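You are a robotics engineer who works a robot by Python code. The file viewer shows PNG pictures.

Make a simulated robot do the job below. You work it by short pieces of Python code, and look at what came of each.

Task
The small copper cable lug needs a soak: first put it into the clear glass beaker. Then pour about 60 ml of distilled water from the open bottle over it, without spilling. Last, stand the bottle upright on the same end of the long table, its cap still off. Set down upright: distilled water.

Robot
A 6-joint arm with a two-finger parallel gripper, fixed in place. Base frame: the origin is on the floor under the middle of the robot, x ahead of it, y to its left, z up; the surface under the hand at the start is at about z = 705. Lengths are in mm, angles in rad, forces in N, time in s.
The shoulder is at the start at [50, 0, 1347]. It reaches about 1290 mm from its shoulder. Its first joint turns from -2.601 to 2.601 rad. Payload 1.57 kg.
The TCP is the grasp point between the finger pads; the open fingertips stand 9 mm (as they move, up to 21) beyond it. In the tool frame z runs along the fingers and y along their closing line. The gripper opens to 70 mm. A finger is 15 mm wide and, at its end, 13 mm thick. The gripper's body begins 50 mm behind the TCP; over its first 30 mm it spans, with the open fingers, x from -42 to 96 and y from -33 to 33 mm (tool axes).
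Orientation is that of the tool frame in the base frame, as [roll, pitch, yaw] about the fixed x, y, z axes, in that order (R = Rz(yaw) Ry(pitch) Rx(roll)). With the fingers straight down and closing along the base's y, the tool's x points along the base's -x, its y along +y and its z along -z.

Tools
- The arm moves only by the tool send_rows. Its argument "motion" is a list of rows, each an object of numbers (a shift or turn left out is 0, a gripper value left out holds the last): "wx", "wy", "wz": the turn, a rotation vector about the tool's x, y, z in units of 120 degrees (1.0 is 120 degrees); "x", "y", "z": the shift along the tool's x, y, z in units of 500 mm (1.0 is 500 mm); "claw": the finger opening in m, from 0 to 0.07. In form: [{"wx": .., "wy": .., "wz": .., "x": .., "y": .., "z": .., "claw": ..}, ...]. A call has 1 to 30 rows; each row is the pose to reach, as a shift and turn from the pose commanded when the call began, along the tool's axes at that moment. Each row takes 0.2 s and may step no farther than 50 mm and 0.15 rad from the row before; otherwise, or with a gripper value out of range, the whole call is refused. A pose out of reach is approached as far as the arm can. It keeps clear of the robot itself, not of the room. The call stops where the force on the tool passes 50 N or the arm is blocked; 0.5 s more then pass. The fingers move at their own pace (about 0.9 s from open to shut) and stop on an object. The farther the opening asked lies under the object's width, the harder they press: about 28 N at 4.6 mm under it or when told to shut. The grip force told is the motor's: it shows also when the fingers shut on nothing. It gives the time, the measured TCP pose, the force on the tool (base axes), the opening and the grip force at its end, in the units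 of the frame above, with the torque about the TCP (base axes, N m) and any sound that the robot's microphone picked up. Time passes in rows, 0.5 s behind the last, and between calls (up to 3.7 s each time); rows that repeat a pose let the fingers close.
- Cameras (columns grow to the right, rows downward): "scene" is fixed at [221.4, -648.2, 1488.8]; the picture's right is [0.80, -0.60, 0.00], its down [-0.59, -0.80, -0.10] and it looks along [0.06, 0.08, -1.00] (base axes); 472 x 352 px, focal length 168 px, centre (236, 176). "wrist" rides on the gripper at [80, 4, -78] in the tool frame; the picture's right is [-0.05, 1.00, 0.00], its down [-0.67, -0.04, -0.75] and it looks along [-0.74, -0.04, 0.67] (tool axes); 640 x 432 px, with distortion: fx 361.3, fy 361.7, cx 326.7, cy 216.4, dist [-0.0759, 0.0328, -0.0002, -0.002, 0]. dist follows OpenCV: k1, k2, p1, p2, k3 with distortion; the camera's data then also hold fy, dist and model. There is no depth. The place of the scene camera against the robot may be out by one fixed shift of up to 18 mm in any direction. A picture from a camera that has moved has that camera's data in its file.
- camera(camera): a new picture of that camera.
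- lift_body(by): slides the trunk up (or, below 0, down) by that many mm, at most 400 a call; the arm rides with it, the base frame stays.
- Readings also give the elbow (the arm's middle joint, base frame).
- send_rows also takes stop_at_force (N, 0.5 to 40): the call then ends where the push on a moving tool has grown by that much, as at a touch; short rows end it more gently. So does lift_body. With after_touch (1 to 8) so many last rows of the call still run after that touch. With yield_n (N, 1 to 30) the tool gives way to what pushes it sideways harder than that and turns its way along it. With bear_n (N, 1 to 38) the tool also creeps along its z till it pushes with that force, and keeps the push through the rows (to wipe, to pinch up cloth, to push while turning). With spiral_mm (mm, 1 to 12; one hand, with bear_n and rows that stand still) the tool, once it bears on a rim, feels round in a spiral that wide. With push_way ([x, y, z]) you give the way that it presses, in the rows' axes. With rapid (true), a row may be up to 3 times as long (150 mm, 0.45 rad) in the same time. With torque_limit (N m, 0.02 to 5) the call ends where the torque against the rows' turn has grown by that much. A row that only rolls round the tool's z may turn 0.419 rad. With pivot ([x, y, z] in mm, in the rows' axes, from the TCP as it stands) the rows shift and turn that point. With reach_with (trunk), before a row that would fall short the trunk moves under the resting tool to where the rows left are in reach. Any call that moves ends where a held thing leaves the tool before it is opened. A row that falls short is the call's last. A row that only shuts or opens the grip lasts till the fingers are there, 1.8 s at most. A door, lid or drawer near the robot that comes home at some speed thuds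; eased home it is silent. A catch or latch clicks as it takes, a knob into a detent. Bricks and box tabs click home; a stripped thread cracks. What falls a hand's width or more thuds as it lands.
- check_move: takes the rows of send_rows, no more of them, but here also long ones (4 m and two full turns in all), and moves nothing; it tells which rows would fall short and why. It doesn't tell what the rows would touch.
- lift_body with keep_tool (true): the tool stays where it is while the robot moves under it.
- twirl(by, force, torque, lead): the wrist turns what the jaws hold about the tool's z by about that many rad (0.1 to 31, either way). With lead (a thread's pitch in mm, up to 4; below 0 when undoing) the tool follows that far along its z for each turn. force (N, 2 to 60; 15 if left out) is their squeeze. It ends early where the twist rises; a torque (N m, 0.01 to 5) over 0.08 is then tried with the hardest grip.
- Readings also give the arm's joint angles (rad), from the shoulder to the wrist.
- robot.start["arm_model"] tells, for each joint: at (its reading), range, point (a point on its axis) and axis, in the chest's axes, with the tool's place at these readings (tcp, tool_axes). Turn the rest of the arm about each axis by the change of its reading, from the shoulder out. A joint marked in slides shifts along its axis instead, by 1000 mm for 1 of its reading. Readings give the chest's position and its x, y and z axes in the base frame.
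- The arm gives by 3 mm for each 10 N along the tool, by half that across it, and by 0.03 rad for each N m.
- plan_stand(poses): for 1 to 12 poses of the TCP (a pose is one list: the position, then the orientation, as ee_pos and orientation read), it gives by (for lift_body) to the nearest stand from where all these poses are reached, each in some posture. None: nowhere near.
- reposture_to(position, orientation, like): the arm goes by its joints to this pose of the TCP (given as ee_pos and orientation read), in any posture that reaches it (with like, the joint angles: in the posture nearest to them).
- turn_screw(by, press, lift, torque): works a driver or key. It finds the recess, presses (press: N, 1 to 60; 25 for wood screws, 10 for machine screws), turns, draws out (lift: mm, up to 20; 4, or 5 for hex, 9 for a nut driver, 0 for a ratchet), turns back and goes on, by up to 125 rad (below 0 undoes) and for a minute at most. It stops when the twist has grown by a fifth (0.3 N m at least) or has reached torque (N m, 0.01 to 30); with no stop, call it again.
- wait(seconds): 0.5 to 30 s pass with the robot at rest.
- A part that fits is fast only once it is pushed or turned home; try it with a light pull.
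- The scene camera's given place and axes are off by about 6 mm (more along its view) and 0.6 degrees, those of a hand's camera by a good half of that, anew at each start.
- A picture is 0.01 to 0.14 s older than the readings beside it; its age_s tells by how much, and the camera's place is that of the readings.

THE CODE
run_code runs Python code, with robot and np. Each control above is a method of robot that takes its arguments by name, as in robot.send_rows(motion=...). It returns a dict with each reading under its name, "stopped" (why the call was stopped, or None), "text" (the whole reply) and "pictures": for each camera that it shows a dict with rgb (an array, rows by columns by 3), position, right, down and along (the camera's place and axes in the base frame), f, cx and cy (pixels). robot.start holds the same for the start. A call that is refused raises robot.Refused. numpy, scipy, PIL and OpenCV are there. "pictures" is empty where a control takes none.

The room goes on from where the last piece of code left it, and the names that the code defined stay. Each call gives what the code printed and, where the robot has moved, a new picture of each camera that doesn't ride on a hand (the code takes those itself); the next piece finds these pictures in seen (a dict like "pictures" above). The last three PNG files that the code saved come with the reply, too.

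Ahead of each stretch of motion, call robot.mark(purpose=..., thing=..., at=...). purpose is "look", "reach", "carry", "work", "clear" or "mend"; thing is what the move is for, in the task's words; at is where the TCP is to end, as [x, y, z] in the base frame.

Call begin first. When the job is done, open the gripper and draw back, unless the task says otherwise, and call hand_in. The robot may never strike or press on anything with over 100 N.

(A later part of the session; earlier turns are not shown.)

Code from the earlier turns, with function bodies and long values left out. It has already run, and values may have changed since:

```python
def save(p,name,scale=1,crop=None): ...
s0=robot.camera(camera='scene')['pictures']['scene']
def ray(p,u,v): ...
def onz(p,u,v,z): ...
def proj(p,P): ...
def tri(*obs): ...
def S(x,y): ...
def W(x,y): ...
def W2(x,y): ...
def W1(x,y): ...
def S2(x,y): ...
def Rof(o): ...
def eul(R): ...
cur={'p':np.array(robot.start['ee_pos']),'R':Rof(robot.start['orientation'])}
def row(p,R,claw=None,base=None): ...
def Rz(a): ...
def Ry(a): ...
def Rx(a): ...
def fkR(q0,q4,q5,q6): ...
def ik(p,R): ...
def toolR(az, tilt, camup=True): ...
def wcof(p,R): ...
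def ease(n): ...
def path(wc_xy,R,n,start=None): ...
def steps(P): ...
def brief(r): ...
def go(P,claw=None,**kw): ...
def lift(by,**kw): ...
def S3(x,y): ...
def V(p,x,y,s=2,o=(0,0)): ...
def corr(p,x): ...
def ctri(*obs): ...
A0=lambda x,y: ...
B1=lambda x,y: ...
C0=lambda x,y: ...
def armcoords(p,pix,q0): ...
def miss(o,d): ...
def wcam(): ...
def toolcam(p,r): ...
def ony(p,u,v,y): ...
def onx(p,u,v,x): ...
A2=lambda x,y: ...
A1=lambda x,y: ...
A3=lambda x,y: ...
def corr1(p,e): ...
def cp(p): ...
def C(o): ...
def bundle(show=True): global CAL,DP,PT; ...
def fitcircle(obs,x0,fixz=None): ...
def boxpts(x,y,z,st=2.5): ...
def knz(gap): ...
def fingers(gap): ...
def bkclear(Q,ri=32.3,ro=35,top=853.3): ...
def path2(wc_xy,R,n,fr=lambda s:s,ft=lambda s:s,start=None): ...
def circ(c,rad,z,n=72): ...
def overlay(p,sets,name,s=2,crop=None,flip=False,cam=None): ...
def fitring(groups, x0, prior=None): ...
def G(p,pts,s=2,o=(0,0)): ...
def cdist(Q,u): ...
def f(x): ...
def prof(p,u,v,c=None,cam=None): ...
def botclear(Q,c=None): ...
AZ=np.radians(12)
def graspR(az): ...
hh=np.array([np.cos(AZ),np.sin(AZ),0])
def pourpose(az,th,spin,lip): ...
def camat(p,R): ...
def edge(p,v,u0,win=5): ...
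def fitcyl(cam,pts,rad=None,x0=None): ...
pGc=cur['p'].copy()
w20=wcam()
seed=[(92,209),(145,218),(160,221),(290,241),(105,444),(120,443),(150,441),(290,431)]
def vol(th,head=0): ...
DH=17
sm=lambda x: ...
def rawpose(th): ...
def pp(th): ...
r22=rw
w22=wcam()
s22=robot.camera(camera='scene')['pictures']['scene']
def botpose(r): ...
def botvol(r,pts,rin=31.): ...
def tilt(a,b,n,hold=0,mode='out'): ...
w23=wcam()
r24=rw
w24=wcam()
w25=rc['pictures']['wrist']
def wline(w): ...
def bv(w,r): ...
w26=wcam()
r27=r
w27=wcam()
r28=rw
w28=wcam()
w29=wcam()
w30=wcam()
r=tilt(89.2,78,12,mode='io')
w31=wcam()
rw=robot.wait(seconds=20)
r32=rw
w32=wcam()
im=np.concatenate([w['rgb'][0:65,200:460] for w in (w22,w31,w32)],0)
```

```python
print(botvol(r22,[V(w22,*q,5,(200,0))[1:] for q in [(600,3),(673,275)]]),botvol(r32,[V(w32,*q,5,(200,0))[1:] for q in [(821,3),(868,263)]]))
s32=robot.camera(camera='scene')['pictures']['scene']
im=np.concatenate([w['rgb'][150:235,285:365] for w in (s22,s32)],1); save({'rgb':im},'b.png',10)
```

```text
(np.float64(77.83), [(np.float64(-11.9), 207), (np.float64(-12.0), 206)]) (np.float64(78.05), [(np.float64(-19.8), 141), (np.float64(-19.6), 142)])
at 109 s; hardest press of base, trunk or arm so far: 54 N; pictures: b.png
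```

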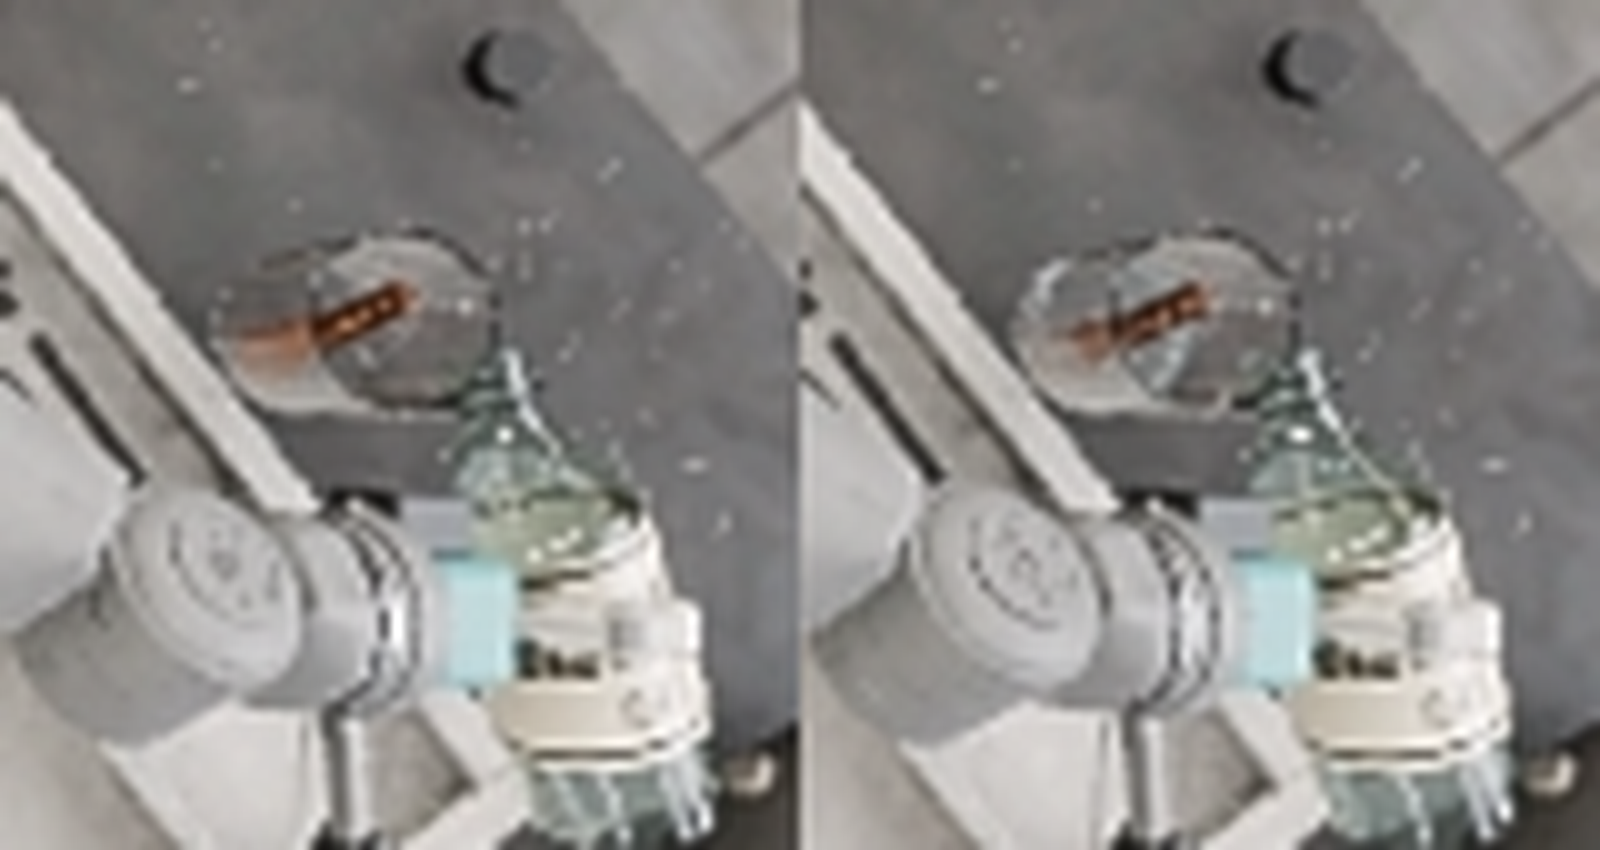

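```python
robot.mark(purpose='carry',thing='bottle of distilled water',at=pGc.tolist())
r=tilt(78,0,20,mode='io')
assert not r['stopped']
r=lift(-DH-0.3,stop_at_force=4.5)
w33=wcam(); im=np.concatenate([w['rgb'][:360,140:540] for w in (w20,w33)],1); save({'rgb':im},'a.png',2)
```

```text
{'stopped': None, 't': 112.9, 'ee_pos': [544.7, -917.8, 860.9], 'orientation': [3.141, 1.117, -2.933], 'wrist_force': [0.0, -0.3, -3.6], 'moment': [0.01, 0.0, 0.04], 'finger_gap': 65.6, 'grip_force': 27.8, 'joint angles': [1.236, 0.0, 0.255, 0.272, 1.115, -1.459, -1.517], "joints allow a turn about the tool's z of": [4.363, -1.396], 'trunk travel left (down, up)': [-437.0, 533.0], 'chest position': [-0.2, -0.8, 941.5], 'hardest press of base, trunk or arm so far': '54 N', 'stops so far': 1}
cmd [ 544.  -918.3  859.8] err [0.7 0.5 1.1] [0.0002 0.     0.0004]
{'stopped': None, 't': 114.6, 'ee_pos': [543.7, -918.4, 844.3], 'orientation': [-3.14, 1.117, -2.931], 'wrist_force': [0.9, -0.1, -3.5], 'moment': [0.01, 0.04, -0.01], 'finger_gap': 65.6, 'grip_force': 28.1, 'joint angles': [1.236, 0.0, 0.255, 0.272, 1.114, -1.457, -1.517], 'trunk travel left (down, up)': [-420.0, 550.0], 'chest position': [1.0, -0.2, 926.9], 'hardest press of base, trunk or arm so far': '54 N', 'stops so far': 1}
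cmd [ 544.  -918.3  842.5] err [-0.3 -0.1  1.8]
at 115 s; hardest press of base, trunk or arm so far: 54 N; pictures: scene, a.png
```

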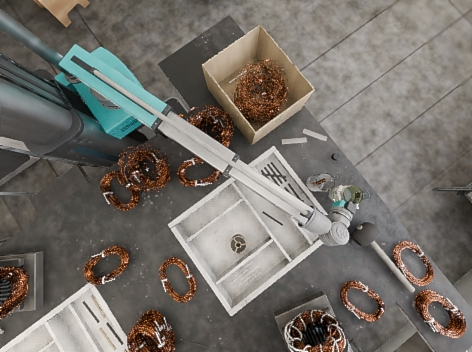

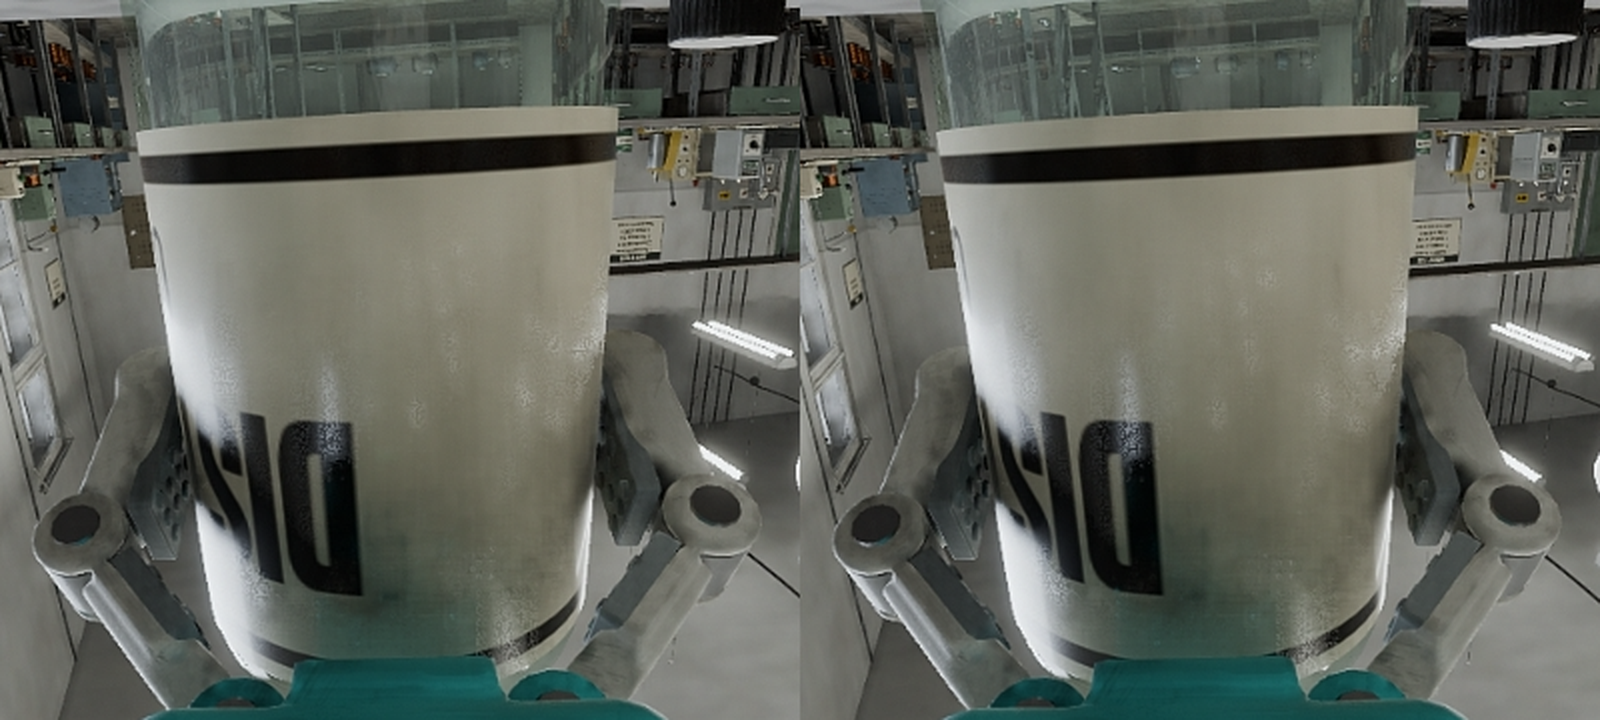

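```python
r=lift(-1.8,stop_at_force=3)
```

```text
{'stopped': 'the force on the tool changed by as much as was asked; the commanded pose is now the measured one', 't': 115.5, 'ee_pos': [543.9, -918.7, 843.8], 'orientation': [-3.14, 1.118, -2.929], 'wrist_force': [1.0, -0.2, -2.5], 'moment': [0.0, -0.02, -0.01], 'finger_gap': 65.6, 'grip_force': 28.0, 'joint angles': [1.236, 0.0, 0.255, 0.274, 1.114, -1.457, -1.517], 'trunk travel left (down, up)': [-420.0, 550.0], 'chest position': [0.2, -0.2, 925.7], 'hardest press of base, trunk or arm so far': '54 N', 'stops so far': 1}
cmd [ 543.9 -918.7  843.8] err [0. 0. 0.]
at 116 s; hardest press of base, trunk or arm so far: 54 N; pictures: scene
```

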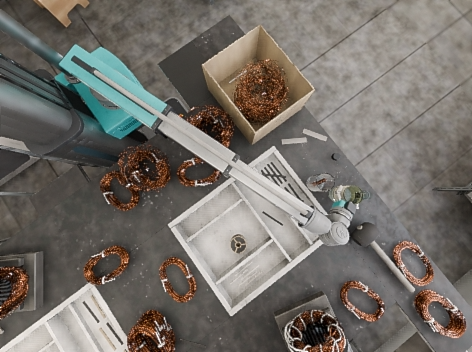

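```python
cur['R']=Rof(r['orientation'])
pOut=cur['p']-hh*95
robot.mark(purpose='clear',thing='bottle of distilled water',at=(pOut+[0,0,110]).tolist())
r=go([(cur['p'],cur['R'])],claw=70)
w34=wcam(); cam=camat(cur['p'],cur['R'])
pts=[(edge(w34,v,u+1,4),v) for v,u in seed]; c,e=fitcyl(cam,pts,33); off=(Rz(AZ).T@(np.r_[c,0]-cur['p']))[:2]; print(c,e,off)
if abs(off[1])<1.0:
    P=path(wcof(pOut,cur['R'])[:2],cur['R'],10)
    r=go(P)
    w35=wcam(); overlay(w35,[],'a.png',2,flip=True)
else: save(w34,'a.png',2)
```

```text
{'stopped': None, 't': 116.5, 'ee_pos': [543.9, -918.6, 843.8], 'orientation': [-3.139, 1.116, -2.929], 'wrist_force': [0.1, 0.0, -0.1], 'mean force': [0.07, 0.01, -1.11], 'moment': [-0.02, 0.03, -0.02], 'finger_gap': 70.0, 'grip_force': 0.1, 'joint angles': [1.236, 0.0, 0.255, 0.274, 1.112, -1.457, -1.517], "joints allow a turn about the tool's z of": [4.538, -1.396], 'trunk travel left (down, up)': [-420.0, 550.0], 'chest position': [0.0, 0.0, 925.7], 'hardest press of base, trunk or arm so far': '54 N', 'stops so far': 1}
cmd [ 543.9 -918.7  843.8] err [0.  0.1 0. ] [ 0.001  0.002 -0.   ]
[ 543.8 -918.8] [-0.2 -0.1 -0.   0.2  0.1  0.  -0.  -0.1] [-0.11860593 -0.07702359]
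{'stopped': None, 't': 119.0, 'ee_pos': [453.9, -939.5, 842.6], 'orientation': [-3.139, 1.116, -2.929], 'wrist_force': [-0.2, 0.4, -0.4], 'moment': [0.0, -0.02, 0.01], 'finger_gap': 70.0, 'grip_force': 0.1, 'joint angles': [1.33, 0.0, 0.253, 0.269, 1.115, -1.543, -1.559], "joints allow a turn about the tool's z of": [4.538, -1.396], 'trunk travel left (down, up)': [-420.0, 550.0], 'chest position': [0.0, 0.0, 925.7], 'hardest press of base, trunk or arm so far': '54 N', 'stops so far': 1}
cmd [ 451.  -938.5  843.8] err [ 2.9 -1.  -1.2] [ 0.001  0.002 -0.   ]
at 119 s; hardest press of base, trunk or arm so far: 54 N; pictures: scene, a.png
```

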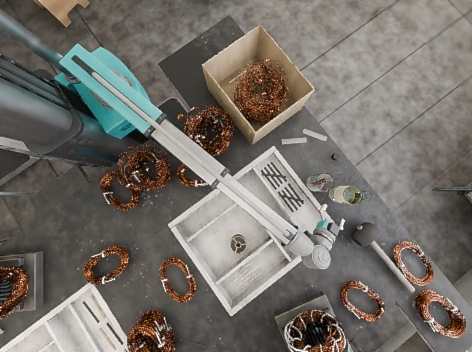

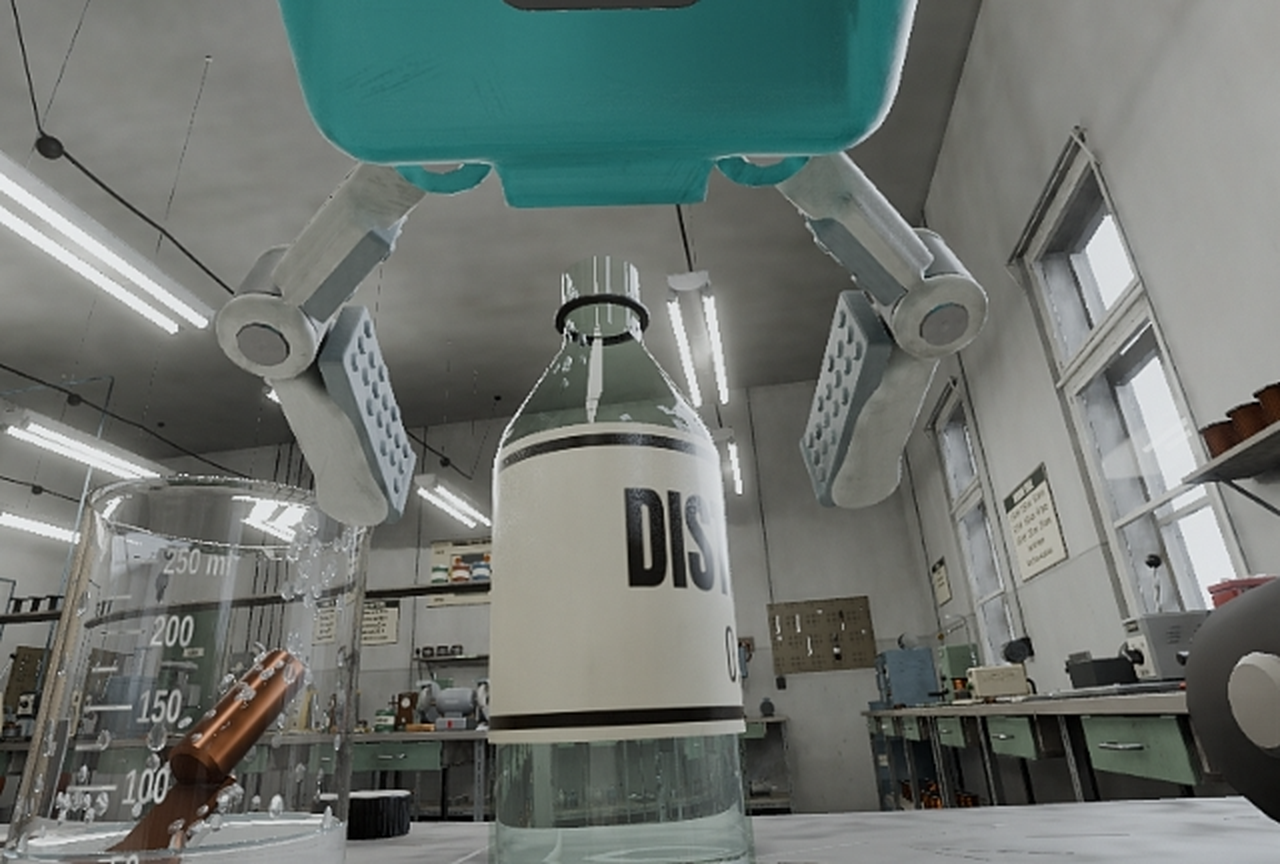

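```python
r=lift(110)
s40=robot.camera(camera='scene')['pictures']['scene']
im=np.concatenate([w['rgb'][120:260,270:400] for w in (s0,s40)],1); save({'rgb':im},'b.png',6); save(s40,'a.png',2.5)
```

```text
{'stopped': None, 't': 120.5, 'ee_pos': [452.4, -937.9, 953.4], 'orientation': [-3.139, 1.117, -2.928], 'wrist_force': [-0.5, -0.1, 0.4], 'moment': [0.02, 0.04, 0.0], 'finger_gap': 70.0, 'grip_force': 0.0, 'joint angles': [1.33, 0.0, 0.253, 0.271, 1.115, -1.543, -1.559], 'trunk travel left (down, up)': [-530.0, 440.0], 'chest position': [-1.2, 0.5, 1036.1], 'hardest press of base, trunk or arm so far': '54 N', 'stops so far': 1}
cmd [ 451.  -938.5  953.8] err [ 1.4  0.6 -0.4]
at 121 s; hardest press of base, trunk or arm so far: 54 N; pictures: scene, b.png, a.png
```

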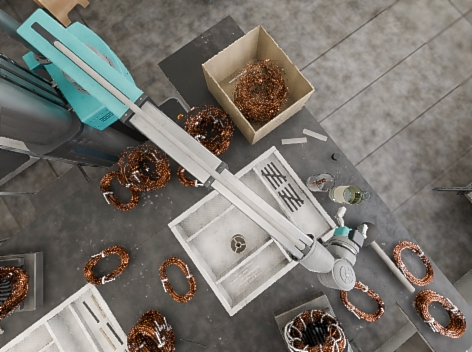

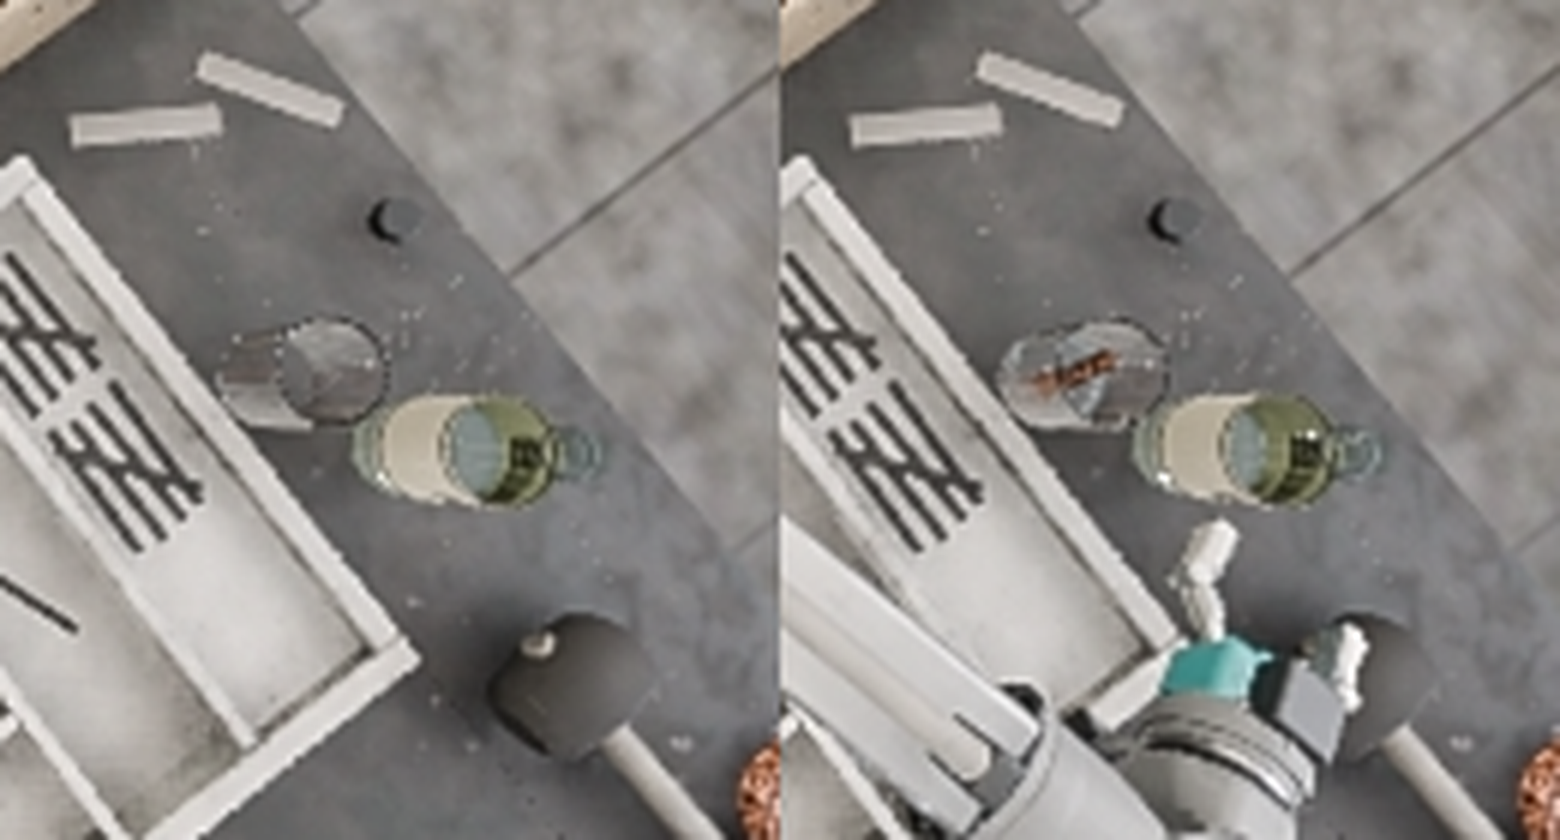

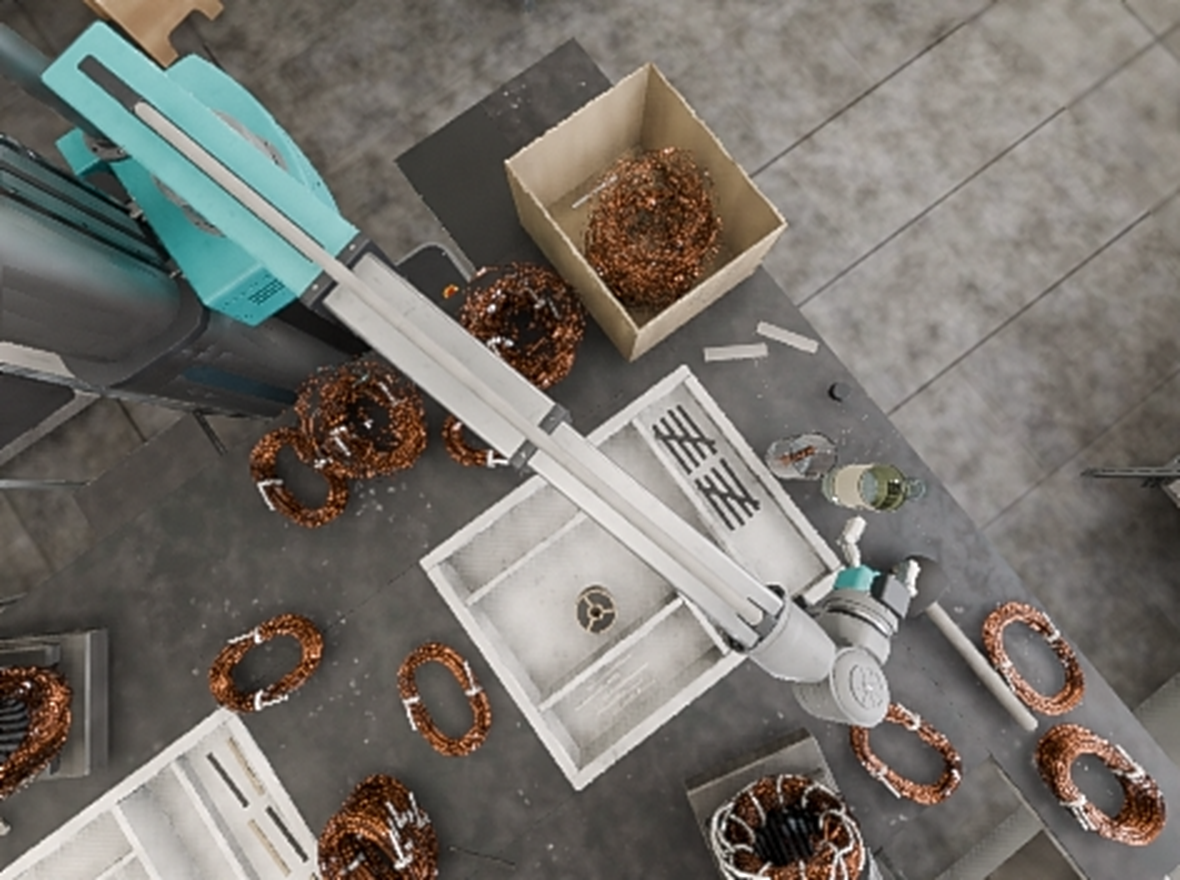

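Request:
hand_in()

```text
Handed in.
```

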